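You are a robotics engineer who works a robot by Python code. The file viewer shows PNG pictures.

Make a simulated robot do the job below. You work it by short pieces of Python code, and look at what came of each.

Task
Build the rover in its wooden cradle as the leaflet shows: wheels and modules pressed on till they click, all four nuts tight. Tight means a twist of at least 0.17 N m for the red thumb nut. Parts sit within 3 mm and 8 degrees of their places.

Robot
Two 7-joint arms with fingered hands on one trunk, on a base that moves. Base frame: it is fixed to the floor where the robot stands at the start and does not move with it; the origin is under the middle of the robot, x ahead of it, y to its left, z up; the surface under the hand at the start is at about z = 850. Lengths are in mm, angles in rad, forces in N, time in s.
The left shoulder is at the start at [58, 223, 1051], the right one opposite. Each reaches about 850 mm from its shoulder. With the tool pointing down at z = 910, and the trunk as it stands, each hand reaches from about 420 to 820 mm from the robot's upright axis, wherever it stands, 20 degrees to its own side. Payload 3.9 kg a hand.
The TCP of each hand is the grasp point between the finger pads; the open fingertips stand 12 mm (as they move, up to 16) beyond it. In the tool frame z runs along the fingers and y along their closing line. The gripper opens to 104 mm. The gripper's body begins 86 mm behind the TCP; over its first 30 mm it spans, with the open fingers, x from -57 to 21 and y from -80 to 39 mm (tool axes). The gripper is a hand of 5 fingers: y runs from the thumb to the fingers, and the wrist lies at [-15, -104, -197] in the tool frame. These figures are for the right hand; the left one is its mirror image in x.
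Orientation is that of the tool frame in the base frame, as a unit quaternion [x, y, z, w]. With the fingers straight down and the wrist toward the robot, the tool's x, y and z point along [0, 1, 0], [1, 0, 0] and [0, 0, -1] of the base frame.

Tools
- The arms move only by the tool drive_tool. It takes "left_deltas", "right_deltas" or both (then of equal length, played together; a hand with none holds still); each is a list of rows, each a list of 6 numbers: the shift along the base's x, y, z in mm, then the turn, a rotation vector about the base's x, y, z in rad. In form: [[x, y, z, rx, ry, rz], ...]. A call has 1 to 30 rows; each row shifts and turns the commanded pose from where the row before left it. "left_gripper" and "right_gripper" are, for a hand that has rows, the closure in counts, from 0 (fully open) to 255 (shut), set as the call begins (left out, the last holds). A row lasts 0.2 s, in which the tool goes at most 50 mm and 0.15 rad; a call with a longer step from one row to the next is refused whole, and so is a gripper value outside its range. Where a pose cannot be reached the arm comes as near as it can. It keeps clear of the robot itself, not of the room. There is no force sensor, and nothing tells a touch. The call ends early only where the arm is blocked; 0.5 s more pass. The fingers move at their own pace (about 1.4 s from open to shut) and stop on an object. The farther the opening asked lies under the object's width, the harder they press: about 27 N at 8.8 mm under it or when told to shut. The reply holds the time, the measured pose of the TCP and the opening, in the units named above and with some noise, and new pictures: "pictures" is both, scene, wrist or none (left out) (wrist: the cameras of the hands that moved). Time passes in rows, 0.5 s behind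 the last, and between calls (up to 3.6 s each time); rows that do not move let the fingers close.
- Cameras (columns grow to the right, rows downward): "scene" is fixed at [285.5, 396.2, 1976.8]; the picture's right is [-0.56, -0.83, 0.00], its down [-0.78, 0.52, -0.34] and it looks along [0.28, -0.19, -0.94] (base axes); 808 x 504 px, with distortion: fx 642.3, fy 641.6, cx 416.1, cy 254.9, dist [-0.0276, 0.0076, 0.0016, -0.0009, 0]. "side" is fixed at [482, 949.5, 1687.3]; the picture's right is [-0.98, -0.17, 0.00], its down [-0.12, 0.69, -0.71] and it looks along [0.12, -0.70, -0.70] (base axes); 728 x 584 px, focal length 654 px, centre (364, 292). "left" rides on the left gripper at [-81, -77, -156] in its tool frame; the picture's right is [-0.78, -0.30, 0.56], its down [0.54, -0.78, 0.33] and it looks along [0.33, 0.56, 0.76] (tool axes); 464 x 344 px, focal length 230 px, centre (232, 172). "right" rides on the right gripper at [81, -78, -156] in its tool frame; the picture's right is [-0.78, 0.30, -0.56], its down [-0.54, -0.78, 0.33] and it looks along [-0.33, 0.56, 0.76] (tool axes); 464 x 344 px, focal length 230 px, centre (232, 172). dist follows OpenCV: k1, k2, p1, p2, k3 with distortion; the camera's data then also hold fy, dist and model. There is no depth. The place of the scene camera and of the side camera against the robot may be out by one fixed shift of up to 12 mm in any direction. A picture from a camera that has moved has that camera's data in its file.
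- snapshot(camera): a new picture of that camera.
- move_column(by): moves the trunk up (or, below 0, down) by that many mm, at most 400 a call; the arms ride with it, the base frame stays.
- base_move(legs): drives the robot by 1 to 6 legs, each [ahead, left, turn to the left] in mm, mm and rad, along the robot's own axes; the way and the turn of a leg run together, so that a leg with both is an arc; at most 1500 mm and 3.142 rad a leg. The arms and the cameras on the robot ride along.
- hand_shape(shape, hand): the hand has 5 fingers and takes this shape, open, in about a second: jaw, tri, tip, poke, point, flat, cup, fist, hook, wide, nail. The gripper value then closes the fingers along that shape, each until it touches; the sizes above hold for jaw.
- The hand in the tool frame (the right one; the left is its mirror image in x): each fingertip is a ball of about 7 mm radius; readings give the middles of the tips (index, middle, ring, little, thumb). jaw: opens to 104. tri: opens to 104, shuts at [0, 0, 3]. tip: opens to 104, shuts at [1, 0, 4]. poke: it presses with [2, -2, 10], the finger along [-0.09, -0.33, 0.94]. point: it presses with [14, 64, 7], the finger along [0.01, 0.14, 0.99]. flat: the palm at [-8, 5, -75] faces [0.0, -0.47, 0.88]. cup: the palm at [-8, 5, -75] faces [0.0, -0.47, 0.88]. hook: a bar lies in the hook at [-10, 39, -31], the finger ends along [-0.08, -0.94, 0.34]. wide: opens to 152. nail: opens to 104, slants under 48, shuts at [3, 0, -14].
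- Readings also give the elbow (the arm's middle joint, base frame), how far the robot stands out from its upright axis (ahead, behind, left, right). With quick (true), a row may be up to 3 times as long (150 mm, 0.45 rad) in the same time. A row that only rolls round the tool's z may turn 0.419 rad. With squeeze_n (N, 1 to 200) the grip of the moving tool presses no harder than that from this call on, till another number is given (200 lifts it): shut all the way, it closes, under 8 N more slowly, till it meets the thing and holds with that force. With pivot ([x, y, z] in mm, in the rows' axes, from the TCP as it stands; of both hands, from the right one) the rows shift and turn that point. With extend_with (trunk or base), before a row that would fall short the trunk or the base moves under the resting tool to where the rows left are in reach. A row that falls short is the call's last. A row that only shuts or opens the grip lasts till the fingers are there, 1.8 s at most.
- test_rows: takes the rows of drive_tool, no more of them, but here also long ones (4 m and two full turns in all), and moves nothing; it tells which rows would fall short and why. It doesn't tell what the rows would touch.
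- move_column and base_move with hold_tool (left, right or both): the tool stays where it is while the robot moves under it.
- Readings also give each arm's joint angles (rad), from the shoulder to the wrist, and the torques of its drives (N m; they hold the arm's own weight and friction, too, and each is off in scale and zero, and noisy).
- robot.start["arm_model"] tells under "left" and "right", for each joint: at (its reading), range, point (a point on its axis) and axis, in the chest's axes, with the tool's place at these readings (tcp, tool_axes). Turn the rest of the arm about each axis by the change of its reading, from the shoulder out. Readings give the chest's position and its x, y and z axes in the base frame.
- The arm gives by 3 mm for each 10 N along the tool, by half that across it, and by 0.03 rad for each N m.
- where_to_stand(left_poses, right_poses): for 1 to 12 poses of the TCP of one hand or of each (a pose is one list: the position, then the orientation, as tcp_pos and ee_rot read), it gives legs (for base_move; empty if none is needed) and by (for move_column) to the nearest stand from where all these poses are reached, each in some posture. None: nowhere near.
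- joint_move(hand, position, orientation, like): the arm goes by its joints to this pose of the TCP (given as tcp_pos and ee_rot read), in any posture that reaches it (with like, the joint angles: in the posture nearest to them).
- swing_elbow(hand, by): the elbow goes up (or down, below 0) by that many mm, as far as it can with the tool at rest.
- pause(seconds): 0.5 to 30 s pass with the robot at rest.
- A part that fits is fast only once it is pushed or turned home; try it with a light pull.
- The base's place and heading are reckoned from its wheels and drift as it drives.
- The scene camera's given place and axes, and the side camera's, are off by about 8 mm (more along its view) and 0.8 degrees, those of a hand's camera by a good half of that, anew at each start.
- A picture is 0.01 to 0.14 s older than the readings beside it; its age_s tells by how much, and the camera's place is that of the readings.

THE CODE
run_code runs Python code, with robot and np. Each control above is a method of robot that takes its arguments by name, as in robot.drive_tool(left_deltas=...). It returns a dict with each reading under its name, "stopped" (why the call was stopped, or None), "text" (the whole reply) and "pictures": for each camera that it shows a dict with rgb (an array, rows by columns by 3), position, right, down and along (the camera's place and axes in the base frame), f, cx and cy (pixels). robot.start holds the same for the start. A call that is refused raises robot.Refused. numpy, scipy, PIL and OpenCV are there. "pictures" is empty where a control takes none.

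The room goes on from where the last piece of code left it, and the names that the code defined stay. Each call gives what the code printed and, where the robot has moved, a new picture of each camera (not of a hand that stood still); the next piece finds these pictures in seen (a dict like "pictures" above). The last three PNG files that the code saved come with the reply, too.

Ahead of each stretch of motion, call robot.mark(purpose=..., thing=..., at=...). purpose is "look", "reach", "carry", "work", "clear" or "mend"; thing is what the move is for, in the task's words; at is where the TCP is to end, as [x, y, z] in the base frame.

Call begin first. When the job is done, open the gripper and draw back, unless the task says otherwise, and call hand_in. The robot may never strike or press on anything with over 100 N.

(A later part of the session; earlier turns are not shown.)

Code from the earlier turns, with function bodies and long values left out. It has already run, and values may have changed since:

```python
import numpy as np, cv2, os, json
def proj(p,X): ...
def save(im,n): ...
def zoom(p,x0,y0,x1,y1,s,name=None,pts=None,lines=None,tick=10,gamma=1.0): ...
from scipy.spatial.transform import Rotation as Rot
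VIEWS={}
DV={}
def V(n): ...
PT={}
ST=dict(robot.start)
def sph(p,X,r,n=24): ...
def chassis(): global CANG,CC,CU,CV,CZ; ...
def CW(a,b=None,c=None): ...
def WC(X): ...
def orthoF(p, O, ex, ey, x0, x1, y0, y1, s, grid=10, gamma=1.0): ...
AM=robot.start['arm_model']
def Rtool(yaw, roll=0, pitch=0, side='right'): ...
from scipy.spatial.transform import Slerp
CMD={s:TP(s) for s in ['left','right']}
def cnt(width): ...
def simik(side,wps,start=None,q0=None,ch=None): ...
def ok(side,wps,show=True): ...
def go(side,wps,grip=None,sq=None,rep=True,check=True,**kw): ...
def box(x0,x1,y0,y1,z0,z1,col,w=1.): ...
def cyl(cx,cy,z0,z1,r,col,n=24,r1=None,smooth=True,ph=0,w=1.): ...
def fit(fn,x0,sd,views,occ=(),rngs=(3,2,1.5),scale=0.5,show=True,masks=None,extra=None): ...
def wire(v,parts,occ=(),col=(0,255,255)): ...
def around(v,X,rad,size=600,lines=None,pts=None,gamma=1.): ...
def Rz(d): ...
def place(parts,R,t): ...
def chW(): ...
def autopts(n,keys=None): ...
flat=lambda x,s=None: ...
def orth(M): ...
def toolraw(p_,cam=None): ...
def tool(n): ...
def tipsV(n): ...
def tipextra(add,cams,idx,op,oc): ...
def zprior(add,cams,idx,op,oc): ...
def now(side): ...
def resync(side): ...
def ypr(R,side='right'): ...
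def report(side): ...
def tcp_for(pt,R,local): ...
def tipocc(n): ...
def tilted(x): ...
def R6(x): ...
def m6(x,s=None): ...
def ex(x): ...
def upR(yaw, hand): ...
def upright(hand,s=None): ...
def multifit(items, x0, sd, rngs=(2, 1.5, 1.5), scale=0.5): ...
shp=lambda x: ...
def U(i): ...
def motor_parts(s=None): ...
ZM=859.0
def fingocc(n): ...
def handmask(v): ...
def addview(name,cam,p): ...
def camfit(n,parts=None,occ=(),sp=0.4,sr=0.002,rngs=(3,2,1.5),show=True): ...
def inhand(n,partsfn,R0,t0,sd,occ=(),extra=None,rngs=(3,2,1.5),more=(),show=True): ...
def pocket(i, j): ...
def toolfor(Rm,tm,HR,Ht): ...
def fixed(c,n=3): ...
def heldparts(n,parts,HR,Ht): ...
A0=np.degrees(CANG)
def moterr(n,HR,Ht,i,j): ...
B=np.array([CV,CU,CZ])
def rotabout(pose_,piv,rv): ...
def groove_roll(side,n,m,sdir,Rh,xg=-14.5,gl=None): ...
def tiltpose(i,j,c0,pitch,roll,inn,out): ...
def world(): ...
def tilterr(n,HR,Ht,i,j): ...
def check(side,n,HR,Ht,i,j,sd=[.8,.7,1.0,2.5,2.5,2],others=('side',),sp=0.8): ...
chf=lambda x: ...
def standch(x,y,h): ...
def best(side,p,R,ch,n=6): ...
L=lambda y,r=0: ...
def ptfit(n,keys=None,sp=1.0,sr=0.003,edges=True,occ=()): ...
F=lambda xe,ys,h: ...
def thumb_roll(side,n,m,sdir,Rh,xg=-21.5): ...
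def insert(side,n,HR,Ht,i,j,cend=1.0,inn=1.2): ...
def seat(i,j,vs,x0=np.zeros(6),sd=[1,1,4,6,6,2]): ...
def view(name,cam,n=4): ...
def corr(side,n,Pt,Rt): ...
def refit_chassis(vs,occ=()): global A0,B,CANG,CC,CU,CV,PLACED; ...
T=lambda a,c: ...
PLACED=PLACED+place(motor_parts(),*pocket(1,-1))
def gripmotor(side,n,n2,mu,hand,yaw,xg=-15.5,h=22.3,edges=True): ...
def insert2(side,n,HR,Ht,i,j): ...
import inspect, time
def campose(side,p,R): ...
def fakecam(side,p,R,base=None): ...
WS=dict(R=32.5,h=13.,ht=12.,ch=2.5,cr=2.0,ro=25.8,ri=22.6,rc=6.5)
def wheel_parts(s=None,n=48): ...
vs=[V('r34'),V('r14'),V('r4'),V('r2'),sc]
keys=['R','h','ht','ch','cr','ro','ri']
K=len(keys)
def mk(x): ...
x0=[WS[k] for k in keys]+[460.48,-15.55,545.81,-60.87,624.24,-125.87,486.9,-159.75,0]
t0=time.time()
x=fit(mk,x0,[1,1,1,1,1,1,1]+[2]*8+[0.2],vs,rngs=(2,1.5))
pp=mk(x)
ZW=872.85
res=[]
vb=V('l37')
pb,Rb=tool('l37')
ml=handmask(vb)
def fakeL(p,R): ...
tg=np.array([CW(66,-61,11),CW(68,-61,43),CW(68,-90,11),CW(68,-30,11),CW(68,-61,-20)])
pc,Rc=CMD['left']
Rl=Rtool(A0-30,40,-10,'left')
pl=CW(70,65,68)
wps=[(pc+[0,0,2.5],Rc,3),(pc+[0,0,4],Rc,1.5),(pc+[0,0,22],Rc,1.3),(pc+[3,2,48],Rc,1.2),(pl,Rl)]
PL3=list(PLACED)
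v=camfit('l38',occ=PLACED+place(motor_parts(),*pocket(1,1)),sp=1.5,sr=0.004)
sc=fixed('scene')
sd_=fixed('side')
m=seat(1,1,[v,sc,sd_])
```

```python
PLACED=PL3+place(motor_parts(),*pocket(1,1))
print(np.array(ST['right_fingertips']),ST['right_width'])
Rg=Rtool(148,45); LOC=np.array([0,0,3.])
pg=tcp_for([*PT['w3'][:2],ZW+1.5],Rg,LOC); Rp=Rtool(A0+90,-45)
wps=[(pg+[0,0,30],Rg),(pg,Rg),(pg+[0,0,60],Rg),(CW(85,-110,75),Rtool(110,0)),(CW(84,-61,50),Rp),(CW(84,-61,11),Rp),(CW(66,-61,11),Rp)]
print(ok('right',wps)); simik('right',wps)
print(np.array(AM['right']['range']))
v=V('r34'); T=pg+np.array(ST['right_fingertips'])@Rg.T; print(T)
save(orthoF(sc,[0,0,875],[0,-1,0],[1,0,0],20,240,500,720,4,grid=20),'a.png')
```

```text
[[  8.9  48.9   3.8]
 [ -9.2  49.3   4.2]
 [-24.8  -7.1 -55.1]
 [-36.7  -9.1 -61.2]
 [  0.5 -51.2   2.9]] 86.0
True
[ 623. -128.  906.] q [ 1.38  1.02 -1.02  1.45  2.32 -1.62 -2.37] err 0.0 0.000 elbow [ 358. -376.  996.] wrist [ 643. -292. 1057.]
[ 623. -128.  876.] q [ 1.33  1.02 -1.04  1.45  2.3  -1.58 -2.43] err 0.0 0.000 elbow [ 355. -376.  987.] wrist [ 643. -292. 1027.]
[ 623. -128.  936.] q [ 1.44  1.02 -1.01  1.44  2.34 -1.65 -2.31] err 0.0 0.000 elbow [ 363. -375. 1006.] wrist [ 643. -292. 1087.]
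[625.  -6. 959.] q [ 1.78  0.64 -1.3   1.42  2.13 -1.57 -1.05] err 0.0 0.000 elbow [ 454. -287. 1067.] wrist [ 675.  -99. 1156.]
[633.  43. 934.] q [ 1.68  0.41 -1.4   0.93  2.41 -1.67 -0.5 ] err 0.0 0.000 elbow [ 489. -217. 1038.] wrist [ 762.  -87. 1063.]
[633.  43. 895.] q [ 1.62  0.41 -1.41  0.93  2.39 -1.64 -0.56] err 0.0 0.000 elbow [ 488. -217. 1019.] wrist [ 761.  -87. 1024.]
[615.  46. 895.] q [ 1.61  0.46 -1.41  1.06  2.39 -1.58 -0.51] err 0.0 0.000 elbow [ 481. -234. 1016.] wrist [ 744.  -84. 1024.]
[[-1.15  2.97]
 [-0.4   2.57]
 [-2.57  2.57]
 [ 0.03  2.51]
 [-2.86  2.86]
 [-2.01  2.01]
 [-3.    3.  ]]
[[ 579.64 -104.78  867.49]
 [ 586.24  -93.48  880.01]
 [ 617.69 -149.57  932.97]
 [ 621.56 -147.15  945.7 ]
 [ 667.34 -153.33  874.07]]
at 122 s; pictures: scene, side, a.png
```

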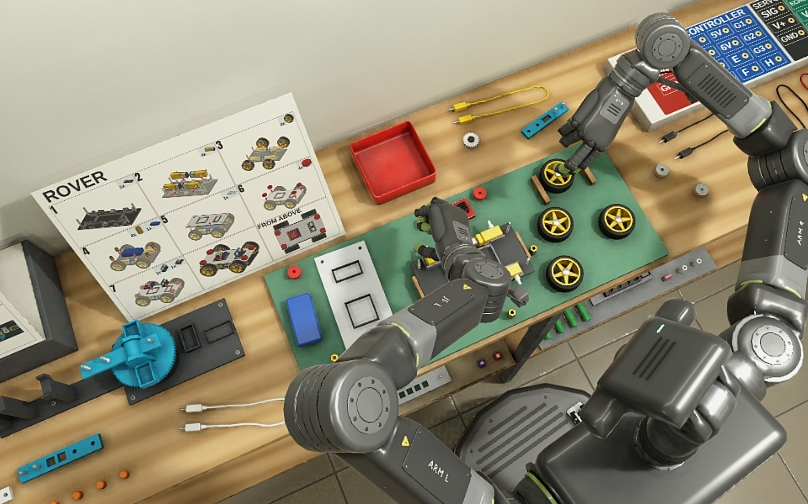

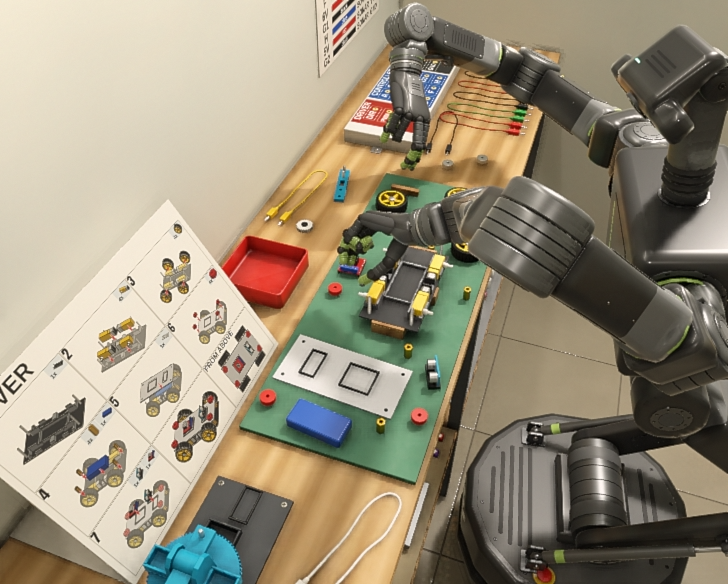

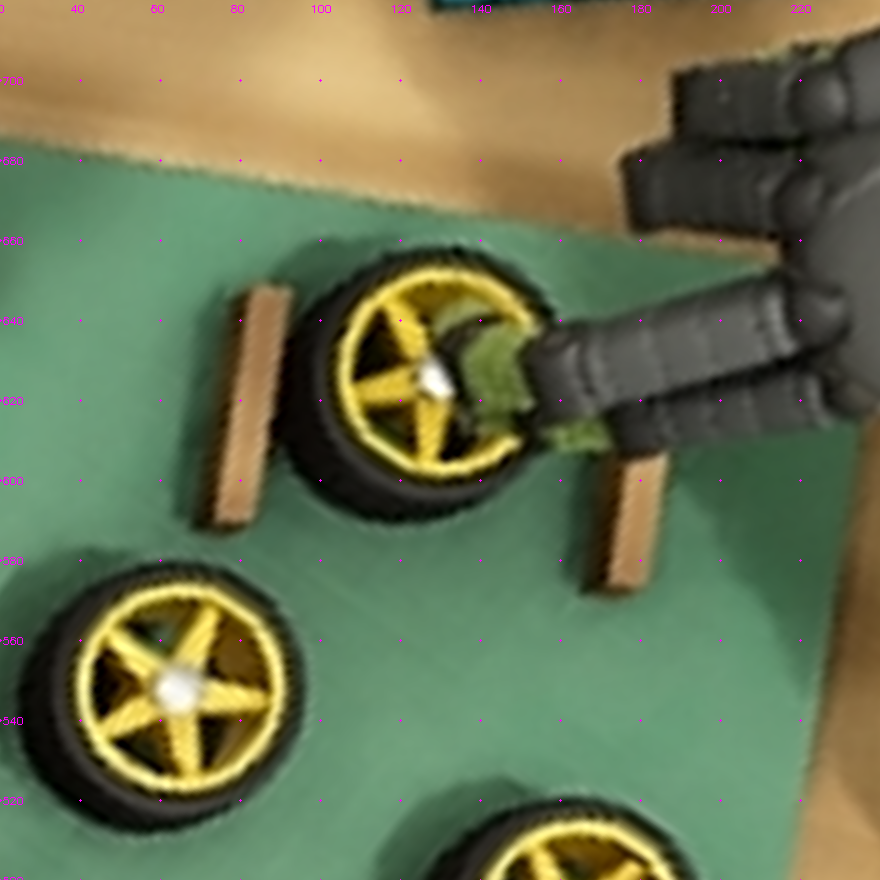

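```python
Rg=Rtool(153,45); LOC=np.array([0,-0.5,3.3])
pg=tcp_for([*PT['w3'][:2],ZW+1.7],Rg,LOC)
robot.mark(purpose='reach',thing='wheel',at=pg.round().tolist())
p1,R1=corr('right','r34',pg+[0,0,30],Rg)
go('right',[(p1+[0,0,18],R1),(p1,R1,1.2)])
v=view('r35','right'); 
def wfit_mat(n,k,more=(),occ=()):
    fn=lambda x:place(wheel_parts(),np.eye(3),[PT[k][0]+x[0],PT[k][1]+x[1],ZW+x[2]])
    return fn,fit(fn,[0,0,0],[2,2,1],[V(n)]+list(more),occ=occ)
def wheelsW(ks): return [p for k in ks for p in place(wheel_parts(n=32),np.eye(3),[*PT[k][:2],ZW])]
v=camfit('r35',parts=wheelsW(['w1','w2','w3','w4']),occ=fingocc('r35'),sp=1.2,sr=0.003)
print(tool('r35')[0]-pg, tipsV('r35')-[*PT['w3'][:2],ZW])
save(zoom(v,0,0,464,344,2.5,lines=wire(v,wheelsW(['w1','w2','w3','w4']))),'a.png')
```

```text
right t=123.8 at [ 623.25 -129.69  906.9 ] err [ 1.22 -0.89  1.27] rot err [0.24 0.05 0.25] read-cam [ 0.15 -1.01 -1.7 ] w 86.0 stop None
camfit r35 635 med 0.25 tool shift [-0.63  2.01 -0.06]
[-0.02  0.01 29.96] [[-46.69  17.25  25.03]
 [-41.09  29.06  37.56]
 [ -4.98 -24.22  90.46]
 [ -1.33 -21.49 103.19]
 [ 44.83 -23.66  31.57]]
at 124 s; pictures: scene, right, side, a.png
```

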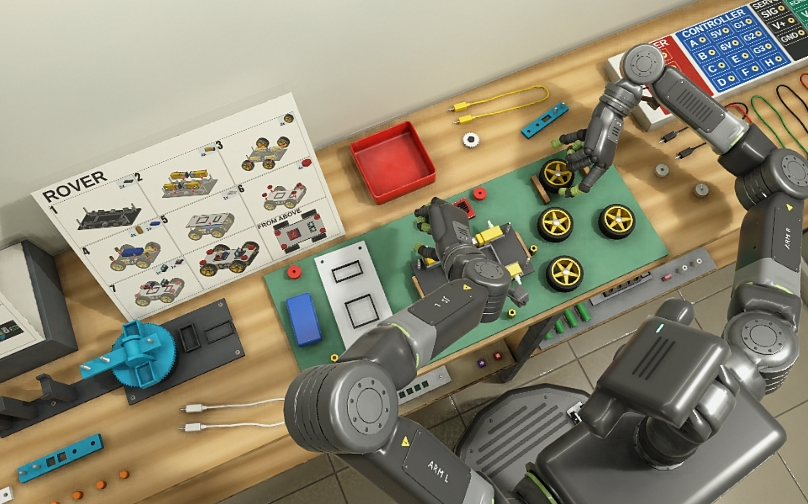

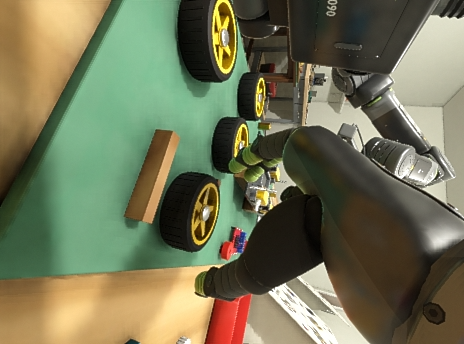

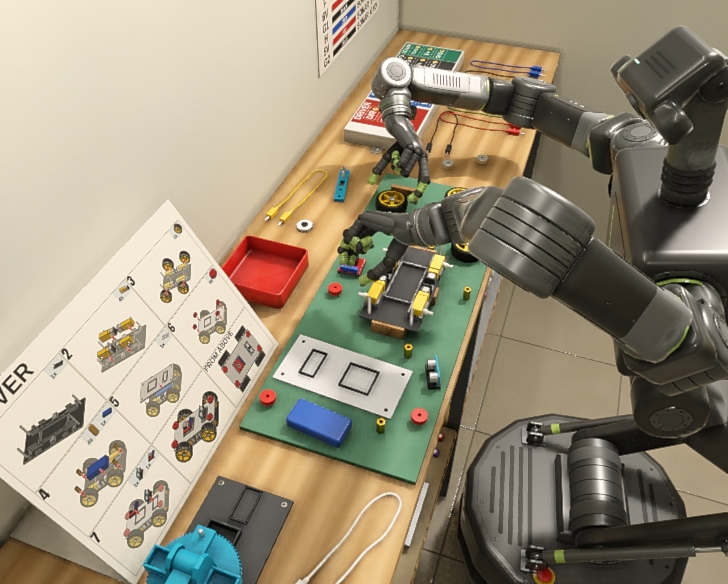

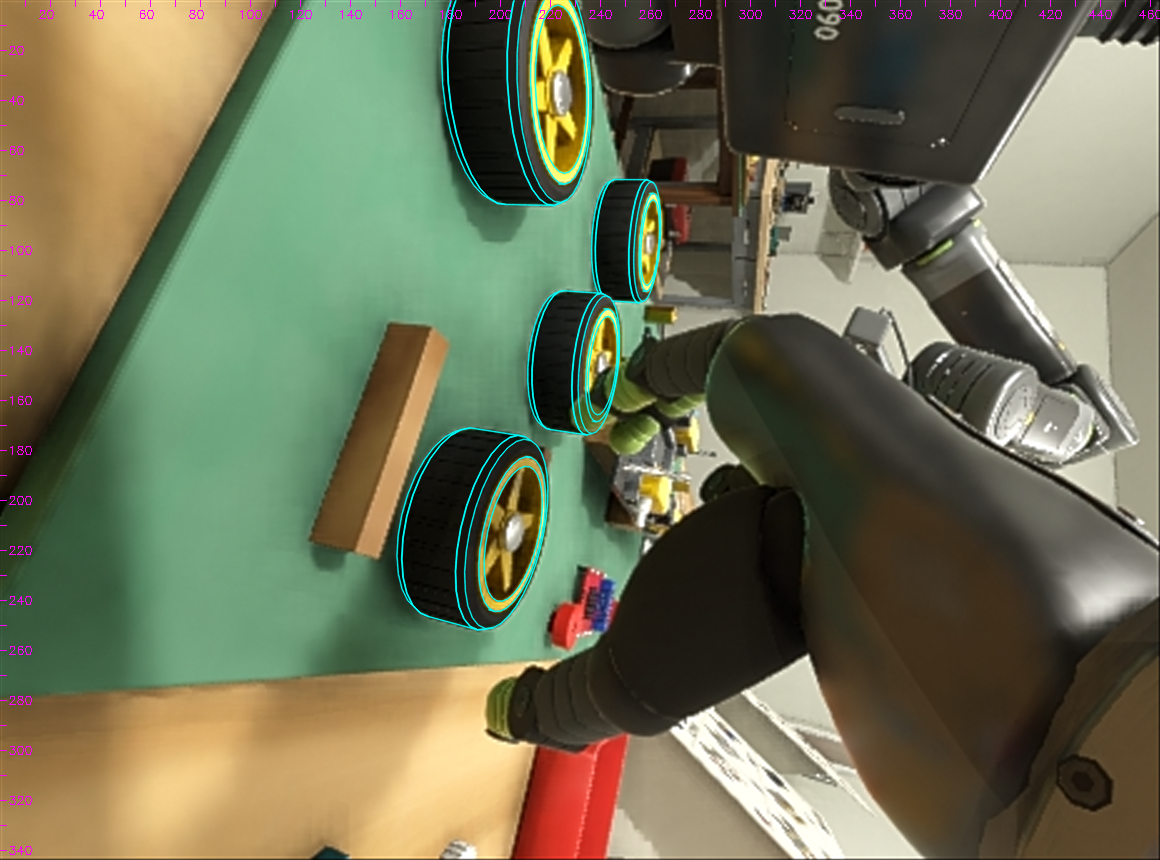

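```python
p1,R1=corr('right','r35',pg,Rg)
go('right',[(p1,R1,3)])
go('right',[(p1,R1,1)],grip=255,sq=25)
v=view('r36','right')
v=camfit('r36',parts=wheelsW(['w1','w2','w4']),occ=fingocc('r36')+wheelsW(['w3']),sp=1.2,sr=0.003)
print(tool('r36')[0]-pg, tipsV('r36')-[*PT['w3'][:2],ZW], ST['right_fingertips'])
def wpose(x,R0,t0): return Rot.from_rotvec(np.radians(x[3:6])).as_matrix()@R0,t0+x[:3]
sc=fixed('scene')
fn=lambda x:place(wheel_parts(),*wpose(x,np.eye(3),np.r_[PT['w3'][:2],ZW]))
x=fit(fn,np.zeros(6),[3,3,2,5,5,0],[v,sc],occ=fingocc('r36'))
save(np.hstack([around(v,PT['w3']-[0,0,10],60,600,lines=wire(v,fn(x)),gamma=.6),around(v,PT['w3']-[0,0,10],60,600,gamma=.6)]),'a.png')
```

```text
right t=125.1 at [ 622.32 -128.91  876.01] err [ 0.26 -0.1   0.34] rot err [ 0.19 -0.01  0.1 ] read-cam [ 0.58 -1.09  0.89] w 86.0 stop None
right t=126.6 at [ 621.95 -128.76  876.34] err [-0.1   0.05  0.67] rot err [0.23 0.06 0.14] read-cam [ 0.55 -1.14  0.86] w 62.1 stop None
camfit r36 321 med 0.27 tool shift [0.18 1.   0.96]
[-0.52 -0.07  0.42] [[-35.11  11.57  -4.03]
 [-32.13  23.29   7.37]
 [ -5.5  -24.31  60.91]
 [ -1.86 -21.59  73.65]
 [ 34.37 -18.84   2.6 ]] [[8.2, 35.6, 3.8], [-8.2, 38.3, 4.1], [-24.8, -7.1, -55.1], [-36.7, -9.1, -61.2], [0.2, -40.1, 2.4]]
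fit [ 0.01  0.49  0.06  0.   -0.09  0.  ] sd [0.18 0.26 0.12 0.32 0.38 0.  ] [(106, 0.23), (169, 0.13)]
at 127 s; pictures: scene, right, side, a.png
```

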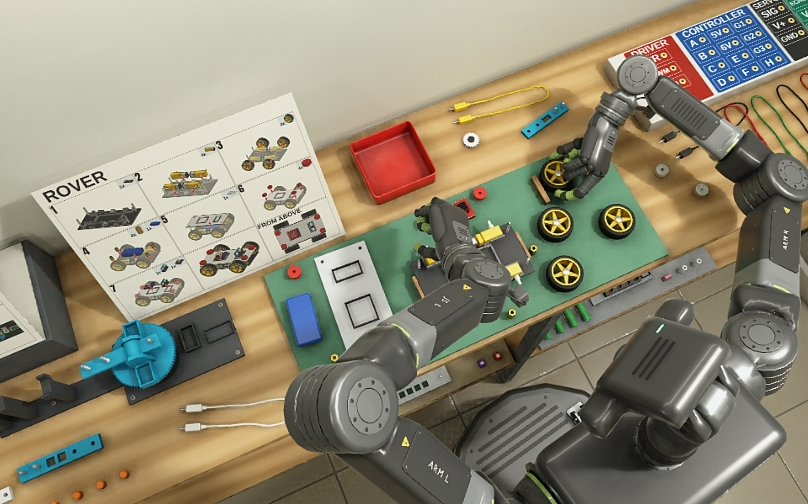

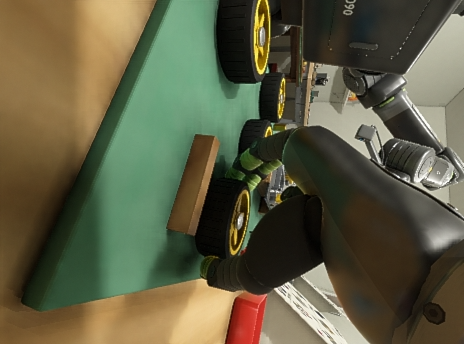

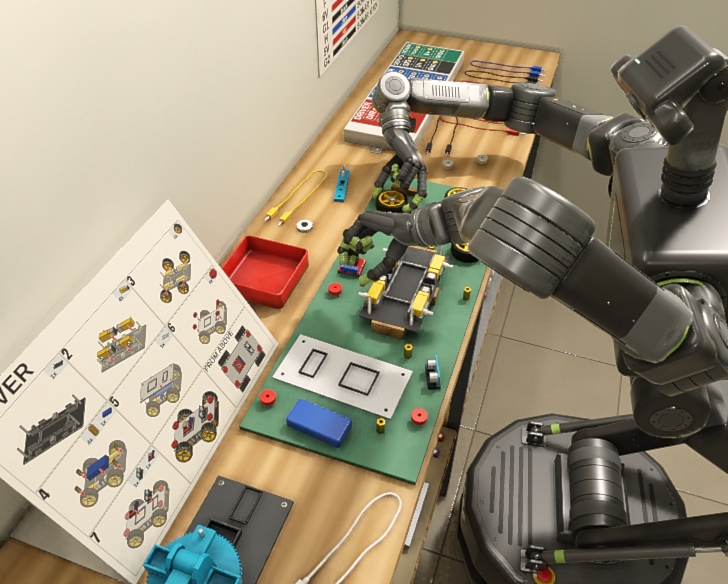

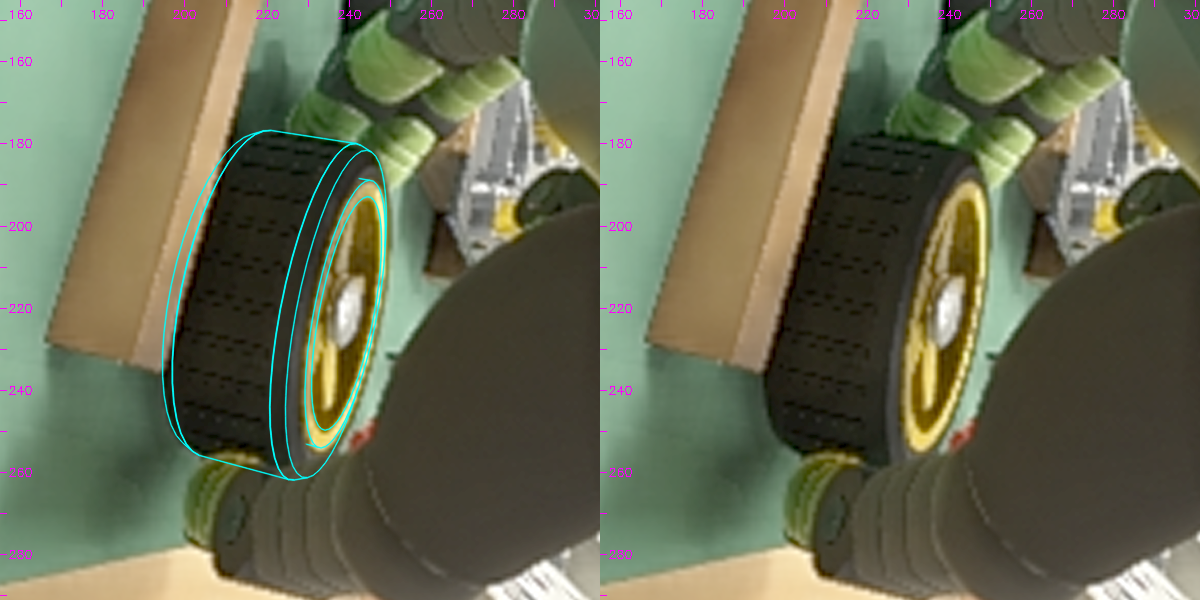

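```python
Rw,tw_=wpose(x,np.eye(3),np.r_[PT['w3'][:2],ZW]); p,R=tool('r36'); HR,Ht=R.T@Rw,R.T@(tw_-p); print(HR[:,2],Ht)
def align(R0,u_tool,target):
    u=R0@u_tool; ax=np.cross(u,target); s=np.linalg.norm(ax)
    return Rot.from_rotvec(ax/max(s,1e-12)*np.arctan2(s,u@target)).as_matrix()@R0
def wtool(center,axis,R0): R=align(R0,HR[:,2],axis); return np.array(center)-R@Ht,R
Rp=Rtool(A0+90,-45)
ph,Rh=wtool(CW(83,-61.5,48),CV,Rp)
pc,Rc=CMD['right']
robot.mark(purpose='carry',thing='wheel',at=wtool(CW(68,-61.5,11),CV,Rp)[0].round().tolist())
Rmid=Slerp([0,1],Rot.from_matrix([Rc,Rh]))(0.5).as_matrix()
wps=[(pc+[0,0,12],Rc,1.5),(pc+[0,0,45],Rc,1.3),(np.r_[(pc[:2]+ph[:2])/2+[8,0],962],Rmid),(ph+[0,0,14],Rh),(ph,Rh,1.2)]
simik('right',wps)
go('right',wps)
v=view('r37','right'); vl=view('l39','left')
save(np.hstack([zoom(v,100,60,340,344,3),zoom(vl,224,0,464,284,3)]),'a.png')
```

```text
[-0.71  0.   -0.71] [ 0.94 -0.71  5.27]
[ 622. -129.  888.] q [ 1.36  0.98 -1.02  1.4   2.3  -1.69 -2.45] err 0.0 0.000 elbow [ 367. -369.  987.] wrist [ 656. -291. 1038.]
[ 622. -129.  921.] q [ 1.42  0.98 -1.    1.39  2.32 -1.72 -2.39] err 0.0 0.000 elbow [ 372. -369.  998.] wrist [ 656. -291. 1071.]
[637. -43. 962.] q [ 1.69  0.66 -1.22  1.18  2.34 -1.72 -1.33] err 0.0 0.000 elbow [ 451. -293. 1044.] wrist [ 718. -174. 1124.]
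[636.  42. 949.] q [ 1.72  0.4  -1.42  0.91  2.44 -1.69 -0.49] err 0.0 0.000 elbow [ 491. -215. 1048.] wrist [ 765.  -87. 1078.]
[636.  42. 935.] q [ 1.7   0.4  -1.43  0.91  2.44 -1.67 -0.51] err 0.0 0.000 elbow [ 491. -216. 1041.] wrist [ 765.  -88. 1064.]
right t=131.3 at [636.34  42.89 935.43] err [0.36 0.62 0.21] rot err [ 0.49 -0.13 -0.16] read-cam [-0.44 -1.19 -0.53] w 52.0 stop None
at 131 s; pictures: scene, right, side, a.png
```

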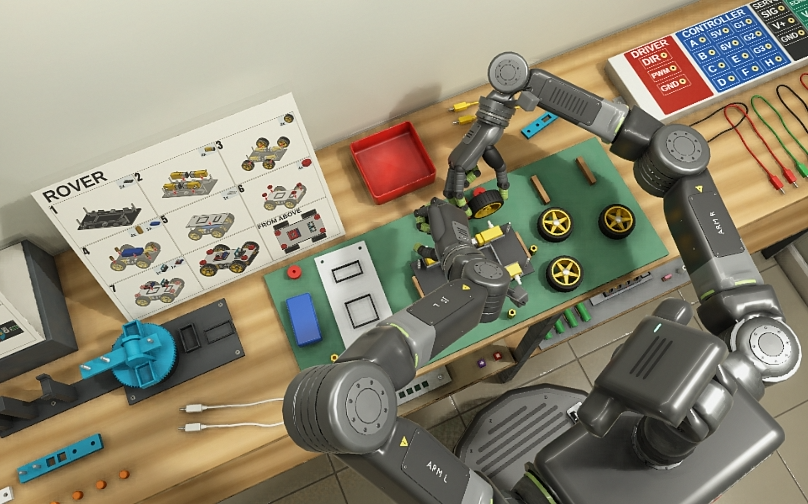

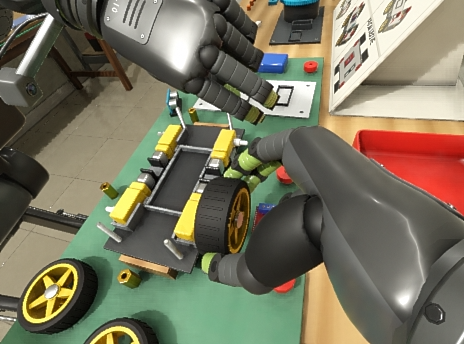

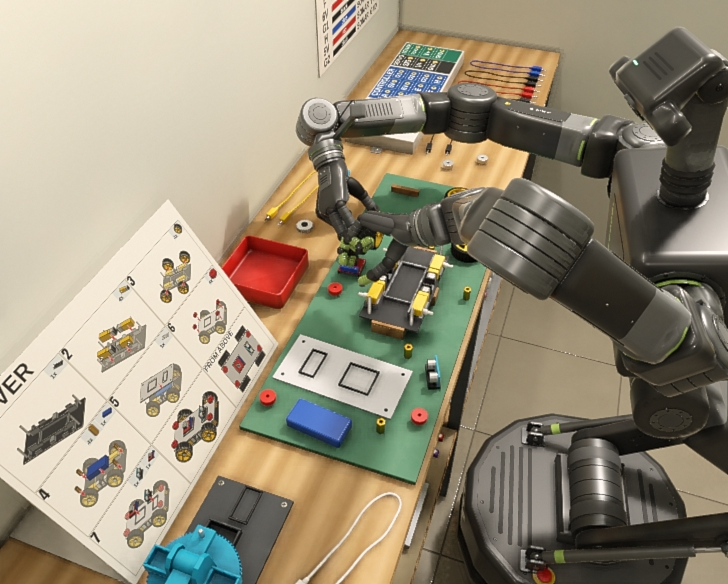

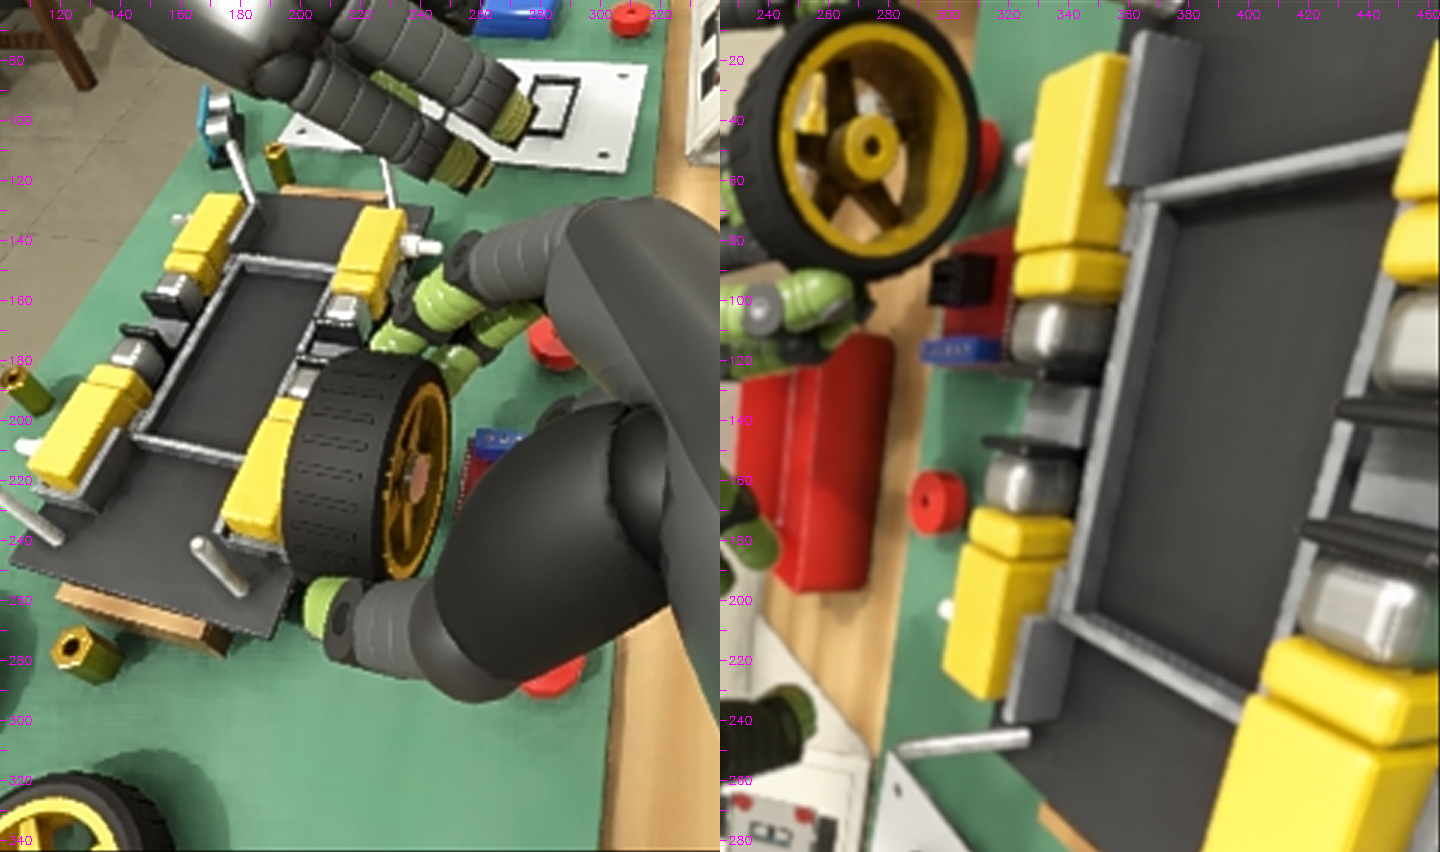

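```python
print(ST['right_fingertips'],ST['right_width'])
wh=heldparts('r37',wheel_parts(),HR,Ht)
v=camfit('r37',parts=world(),occ=wh+fingocc('r37'),sp=1.2,sr=0.003)
wh=heldparts('r37',wheel_parts(),HR,Ht)
vl=camfit('l39',parts=world(),occ=wh,sp=2,sr=0.004)
sc=fixed('scene')
HR2,Ht2,wh=inhand('r37',wheel_parts(),HR,Ht,[3,3,3,5,5,5],occ=fingocc('r37'),more=[vl],rngs=(4,3,2,1.5))
print(HR2[:,2],Ht2,Ht)
p,R=tool('r37'); c=p+R@Ht2; print('centre',WC(c),'axis',B@R@HR2[:,2]); T=tipsV('r37'); print(WC(T)-WC(c))
save(np.hstack([around(v,c,55,700,lines=wire(v,wh)+[(sph(v,t,7),(255,0,0)) for t in T[[0,1,4]]],gamma=.6),around(vl,c,55,700,lines=wire(vl,wh)+[(sph(vl,t,7),(255,0,0)) for t in T[[0,1,4]]],gamma=.6)]),'a.png')
save(np.hstack([around(vl,c-13*CV,16,700,gamma=.7),around(sc,c,60,700,gamma=.6)]),'b.png')
```

```text
[[9.4, 34.3, 4.0], [-9.5, 35.1, 3.8], [-24.8, -4.8, -65.3], [-36.1, -5.8, -71.4], [-0.3, -37.3, 2.8]] 52.0
camfit r37 923 med 0.37 tool shift [-0.04  1.02 -0.74]
camfit l39 1224 med 0.44 tool shift [-1.86 -0.8   1.62]
fit [ 1.34 -0.11 -1.14 -0.89 -1.67 -0.85] sd [0.15 0.12 0.11 0.52 0.37 0.68] [(99, 0.31), (231, 0.36)]
[-0.69  0.   -0.73] [ 2.12 -0.75  4.16] [ 0.94 -0.71  5.27]
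centre [ 82.96 -59.85  49.08] axis [ 1.   -0.01  0.03]
[[ -4.82  35.05   5.47]
 [  8.71  35.84  -7.73]
 [ 68.08  -4.67  30.14]
 [ 80.39  -5.73  26.48]
 [  2.44 -36.57  -0.96]]
at 131 s; pictures: a.png, b.png
```

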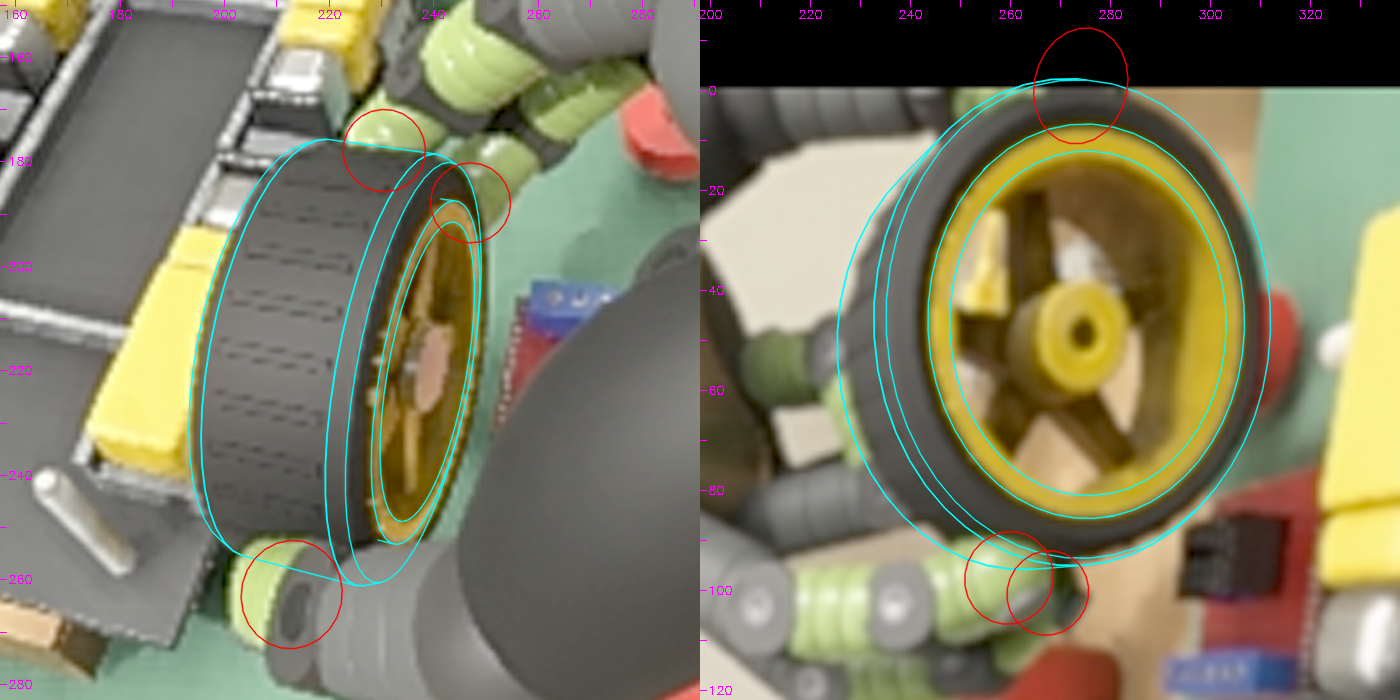

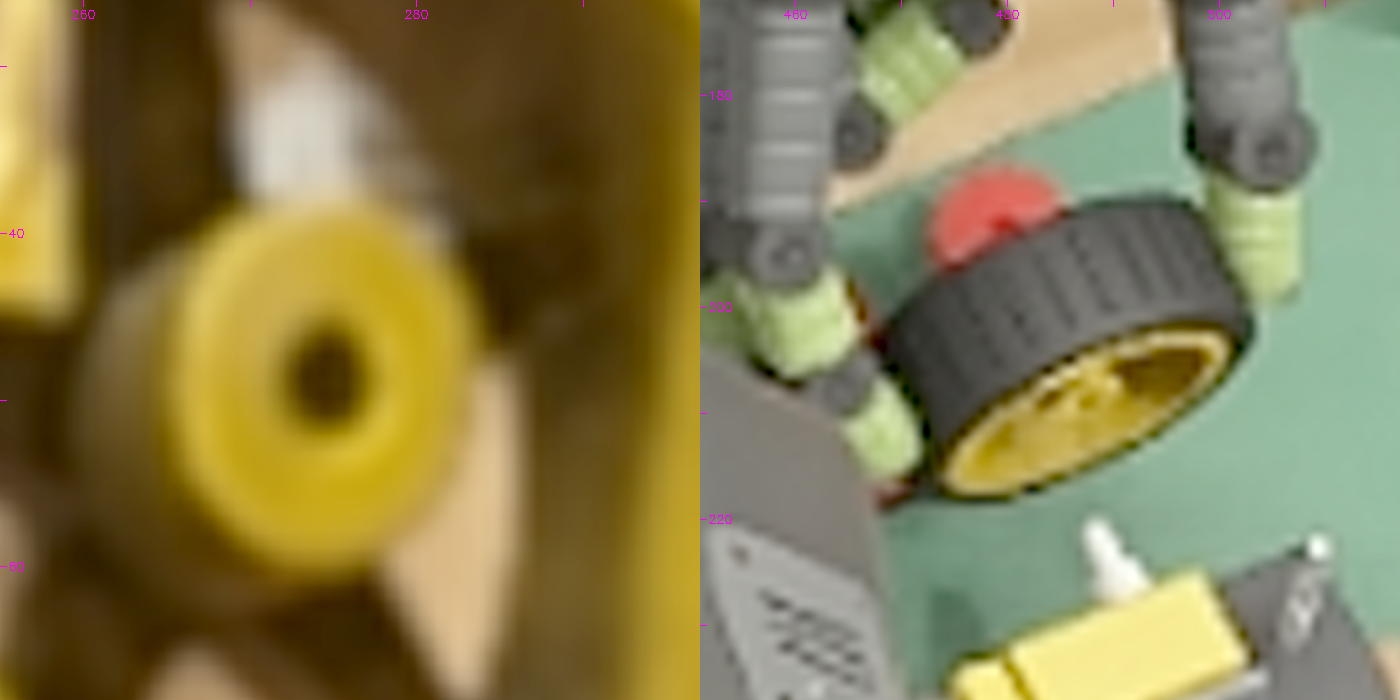

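```python
HR,Ht=HR2,Ht2
p,R=tool('r37'); Rw=R@HR; c=p+R@Ht; u=Rw[:,2]
def hubfn(x): return place([cyl(x[3],x[4],x[0],5,x[1],(260,215,40),32),cyl(x[3],x[4],x[0]-.03,0,x[2],(90,70,10),24)],Rw,c)
vl8=view('l39b','left',n=10); DV['l39b']=DV['l39']; vl8=V('l39b')
x=fit(hubfn,[-11,7.5,2.6,0,0],[2,1,1,0.01,0.01],[vl8],rngs=(3,2,1.5))
x=fit(hubfn,[-12.8,7.5,2.6,0,0],[0.01,1,1,2,2],[vl8],rngs=(3,2,1.5))
im=orthoF(vl8,c-11*u,-CU,CZ,-12,12,-12,12,28,grid=2)
g=im.astype(float); g=np.clip((g-[120,90,0])*[2.2,2.2,2.0],0,255).astype(np.uint8)
save(np.hstack([im,g]),'a.png')
# shaft
m=seat(1,-1,[V('l39b'),V('r34'),sc])
print('tip',WC(m[-1].v[12:].mean(0)))
save(np.hstack([around(vl8,CW(50,-50,11),45,700,lines=wire(vl8,m,chW())),around(vl8,[669,65,870],45,700,gamma=0.6)]),'b.png')
```

```text
fit [-9.95  7.49  2.14 -0.    0.  ] sd [0.51 0.3  0.22 0.01 0.01] [(40, 0.1)]
fit [-12.8    7.35   2.12  -1.44  -0.8 ] sd [0.01 0.29 0.22 0.3  0.23] [(39, 0.11)]
fit [-0.2  -0.05 -0.85 -0.65 -1.24 -1.31] sd [0.3  0.16 0.24 0.66 0.54 0.6 ] [(143, 0.23), (36, 0.37), (55, 0.3)]
tip [ 66.22 -61.72  10.85]
at 131 s; pictures: a.png, b.png
```

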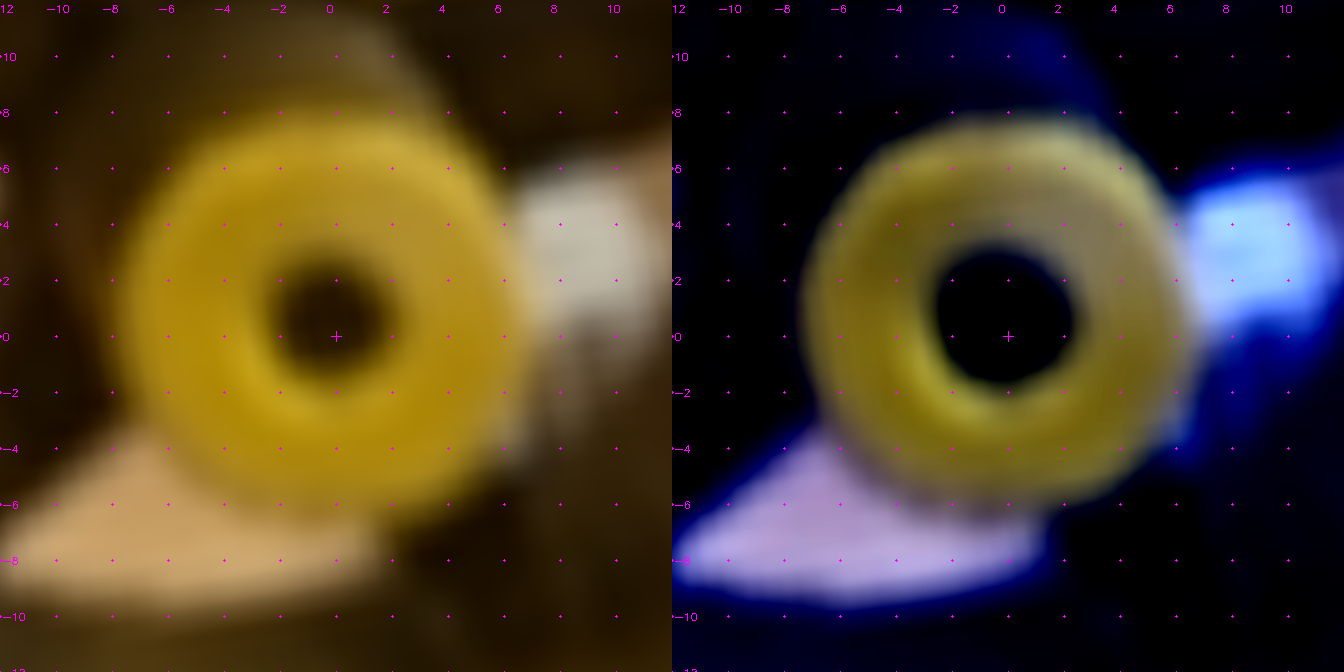

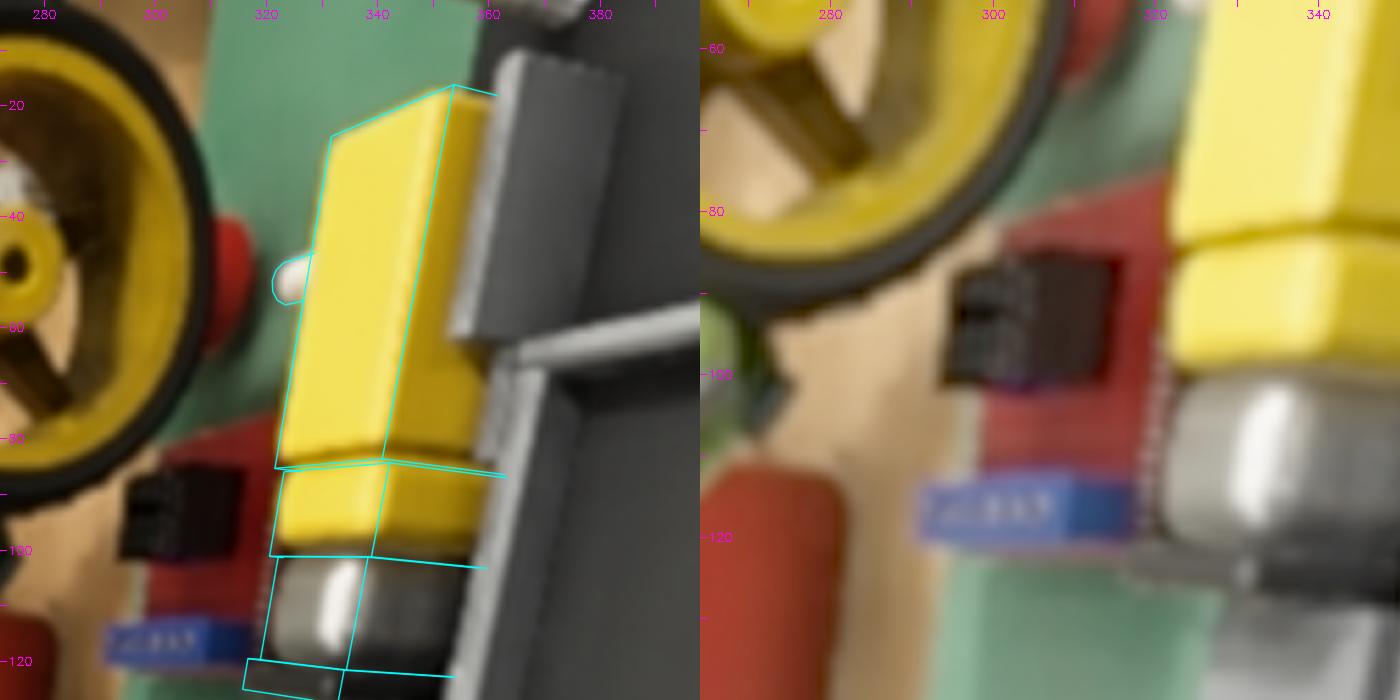

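```python
vs=[V('r34'),V('r14'),V('r4'),V('l39b'),sc,fixed('side')]
ims=[around(v_,[669,65,870],38,460,gamma=0.7) for v_ in vs]
save(np.vstack([np.hstack(ims[:3]),np.hstack(ims[3:])]),'a.png')
near=[]
for n in VIEWS:
    v_=V(n); X=np.array([669,65,870.]); d=(X-v_['position'])@v_['along']
    if d>0 and VIEWS[n]['cam'] in('left','right'):
        u=proj(v_,X)[0]
        if 15<u[0]<450 and 15<u[1]<330 and handmask(v_)[int(u[1]),int(u[0])]==0: near.append((round(d),n,n in DV,(v_['position']-X).round().tolist()))
near.sort(); print(near[:24])
```

```text
[(236, 'l37', True, [-151.0, 21.0, 197.0]), (236, 'l39', True, [-208.0, 59.0, 144.0]), (236, 'l39b', True, [-208.0, 59.0, 144.0]), (237, 'l38', True, [-211.0, 59.0, 143.0]), (244, 'r29', True, [-115.0, 93.0, 195.0]), (245, 'l36', True, [-137.0, 10.0, 220.0]), (256, 'r27', True, [-132.0, 100.0, 196.0]), (260, 'r6', True, [-147.0, -147.0, 166.0]), (263, 'r26', True, [-120.0, 107.0, 208.0]), (269, 'r5', True, [-142.0, -148.0, 182.0]), (270, 'r30', True, [-136.0, 96.0, 213.0]), (272, 'r28', True, [-133.0, 101.0, 215.0]), (272, 'r31', True, [-140.0, 95.0, 215.0]), (295, 'r4', True, [-168.0, -188.0, 173.0]), (302, 'r18', True, [-218.0, 102.0, 196.0]), (303, 'r19', True, [-221.0, 103.0, 194.0]), (321, 'r17', True, [-231.0, 116.0, 200.0]), (334, 'r20', True, [-220.0, 102.0, 237.0]), (359, 'r15', False, [-187.0, -333.0, 183.0]), (365, 'r14', True, [-170.0, -330.0, 204.0]), (372, 'r35', True, [-55.0, -374.0, 89.0]), (385, 'r1', True, [-218.0, -115.0, 297.0]), (418, 'r33', True, [-119.0, -327.0, 236.0]), (418, 'r34', True, [-119.0, -327.0, 237.0])]
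at 131 s; pictures: a.png
```

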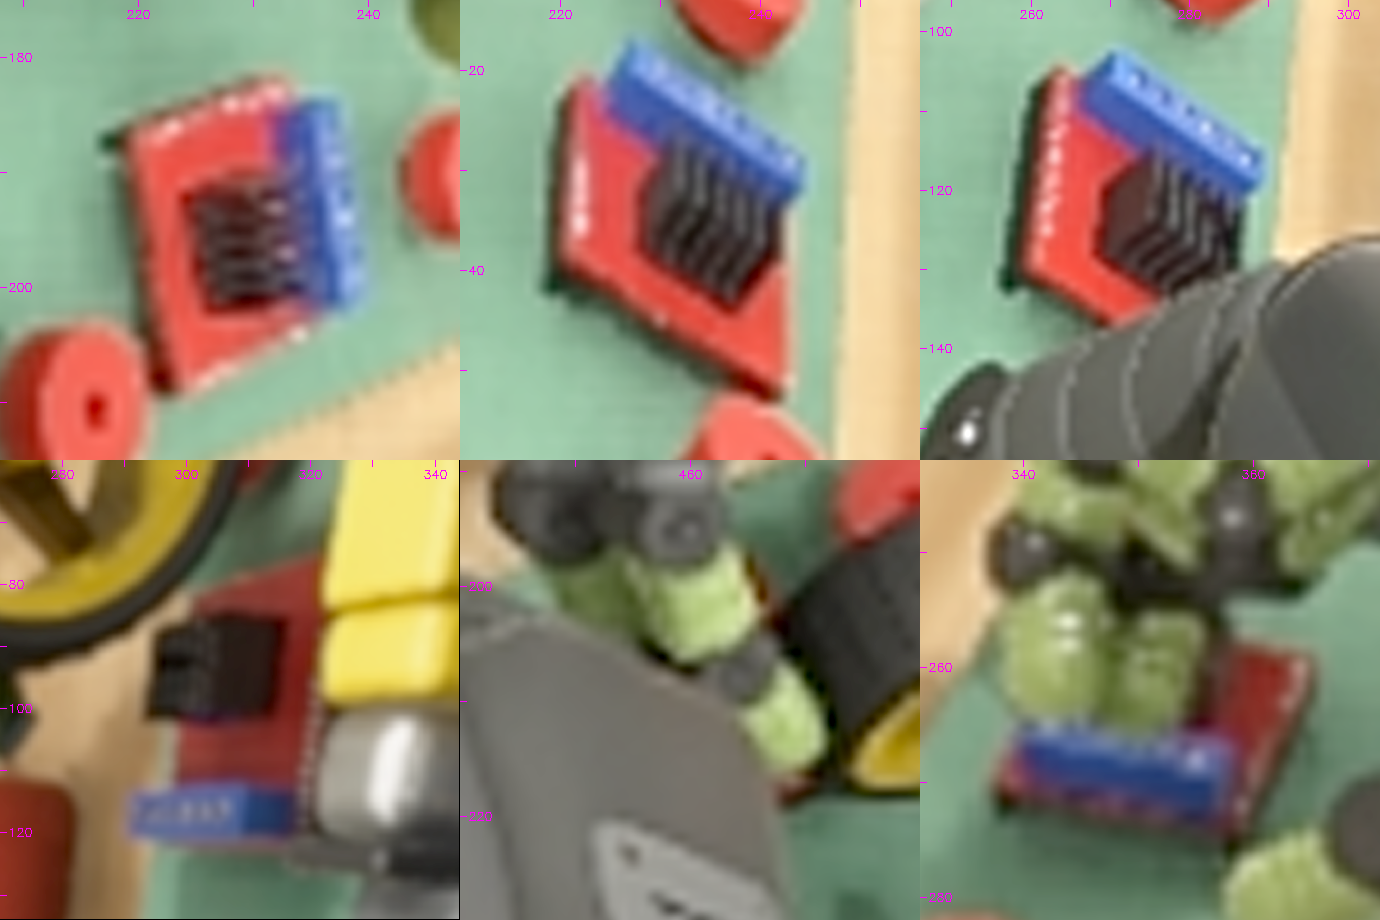

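```python
RD=(215,50,45); BL=(60,95,200); BK=(35,30,32)
DS=dict(hx=21.5,hy=21.5,z0=4.,z1=5.6,sx0=-9,sx1=9,sy0=-12,sy1=3,sz=22,tx=16,ty0=13,ty1=20.5,tz=15.6)
def driver_parts(s=None):
    s=s or DS  # y toward the terminal, z=0 at the feet
    return [box(-s['hx'],s['hx'],-s['hy'],s['hy'],s['z0'],s['z1'],RD),box(s['sx0'],s['sx1'],s['sy0'],s['sy1'],s['z1'],s['sz'],BK),box(-s['tx'],s['tx'],s['ty0'],s['ty1'],s['z1'],s['tz'],BL)]
names=['r34','r14','r4','l39b','l37','r29','l36','r27','r6']
vs=[V(n) for n in names]; kk=list(DS)
def mk(x): s=dict(zip(kk,x[3:])); return place(driver_parts(s),Rz(x[2]),[x[0],x[1],ZM])
x0=[669,65,-10]+[DS[k] for k in kk]
x=fit(mk,x0,[3,3,8]+[2,2,0.01,2,3,3,3,3,4,2,2,2,3],vs,occ=world(),rngs=(4,3,2,1.5))
print(dict(zip(kk,x[3:].round(1))))
pp=mk(x); ims=[around(v_,[669,65,870],38,460,gamma=0.7,lines=wire(v_,pp,world())) for v_ in vs]
save(np.vstack([np.hstack(ims[:3]),np.hstack(ims[3:6]),np.hstack(ims[6:9])]),'a.png')
for q in pp: print(WC(q.v).round(1)[1::2])
```

```text
fit [667.42  68.55  -6.6   20.43  22.33   4.     9.75  -8.27  11.45 -13.83   1.65  21.77  15.17  12.75  20.9   18.27] sd [0.14 0.15 0.29 0.13 0.15 0.01 0.16 0.21 0.32 0.22 0.24 0.25 0.25 0.19 0.22 0.17] [(88, 0.24), (109, 0.29), (97, 0.2), (94, 0.42), (174, 0.28), (140, 0.48), (182, 0.29), (135, 0.37), (123, 0.25)]
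{'hx': np.float64(20.4), 'hy': np.float64(22.3), 'z0': np.float64(4.0), 'z1': np.float64(9.7), 'sx0': np.float64(-8.3), 'sx1': np.float64(11.4), 'sy0': np.float64(-13.8), 'sy1': np.float64(1.7), 'sz': np.float64(21.8), 'tx': np.float64(15.2), 'ty0': np.float64(12.8), 'ty1': np.float64(20.9), 'tz': np.float64(18.3)}
[[ 94.7 -52.9 -15.4]
 [ 91.8  -8.4 -15.4]
 [135.5 -50.3 -15.4]
 [132.6  -5.7 -15.4]]
[[106.3 -43.7  -3.4]
 [105.3 -28.2  -3.4]
 [125.9 -42.4  -3.4]
 [125.  -27.   -3.4]]
[[ 97.7 -17.6  -6.9]
 [ 97.2  -9.5  -6.9]
 [128.  -15.6  -6.9]
 [127.4  -7.5  -6.9]]
at 131 s; pictures: a.png
```

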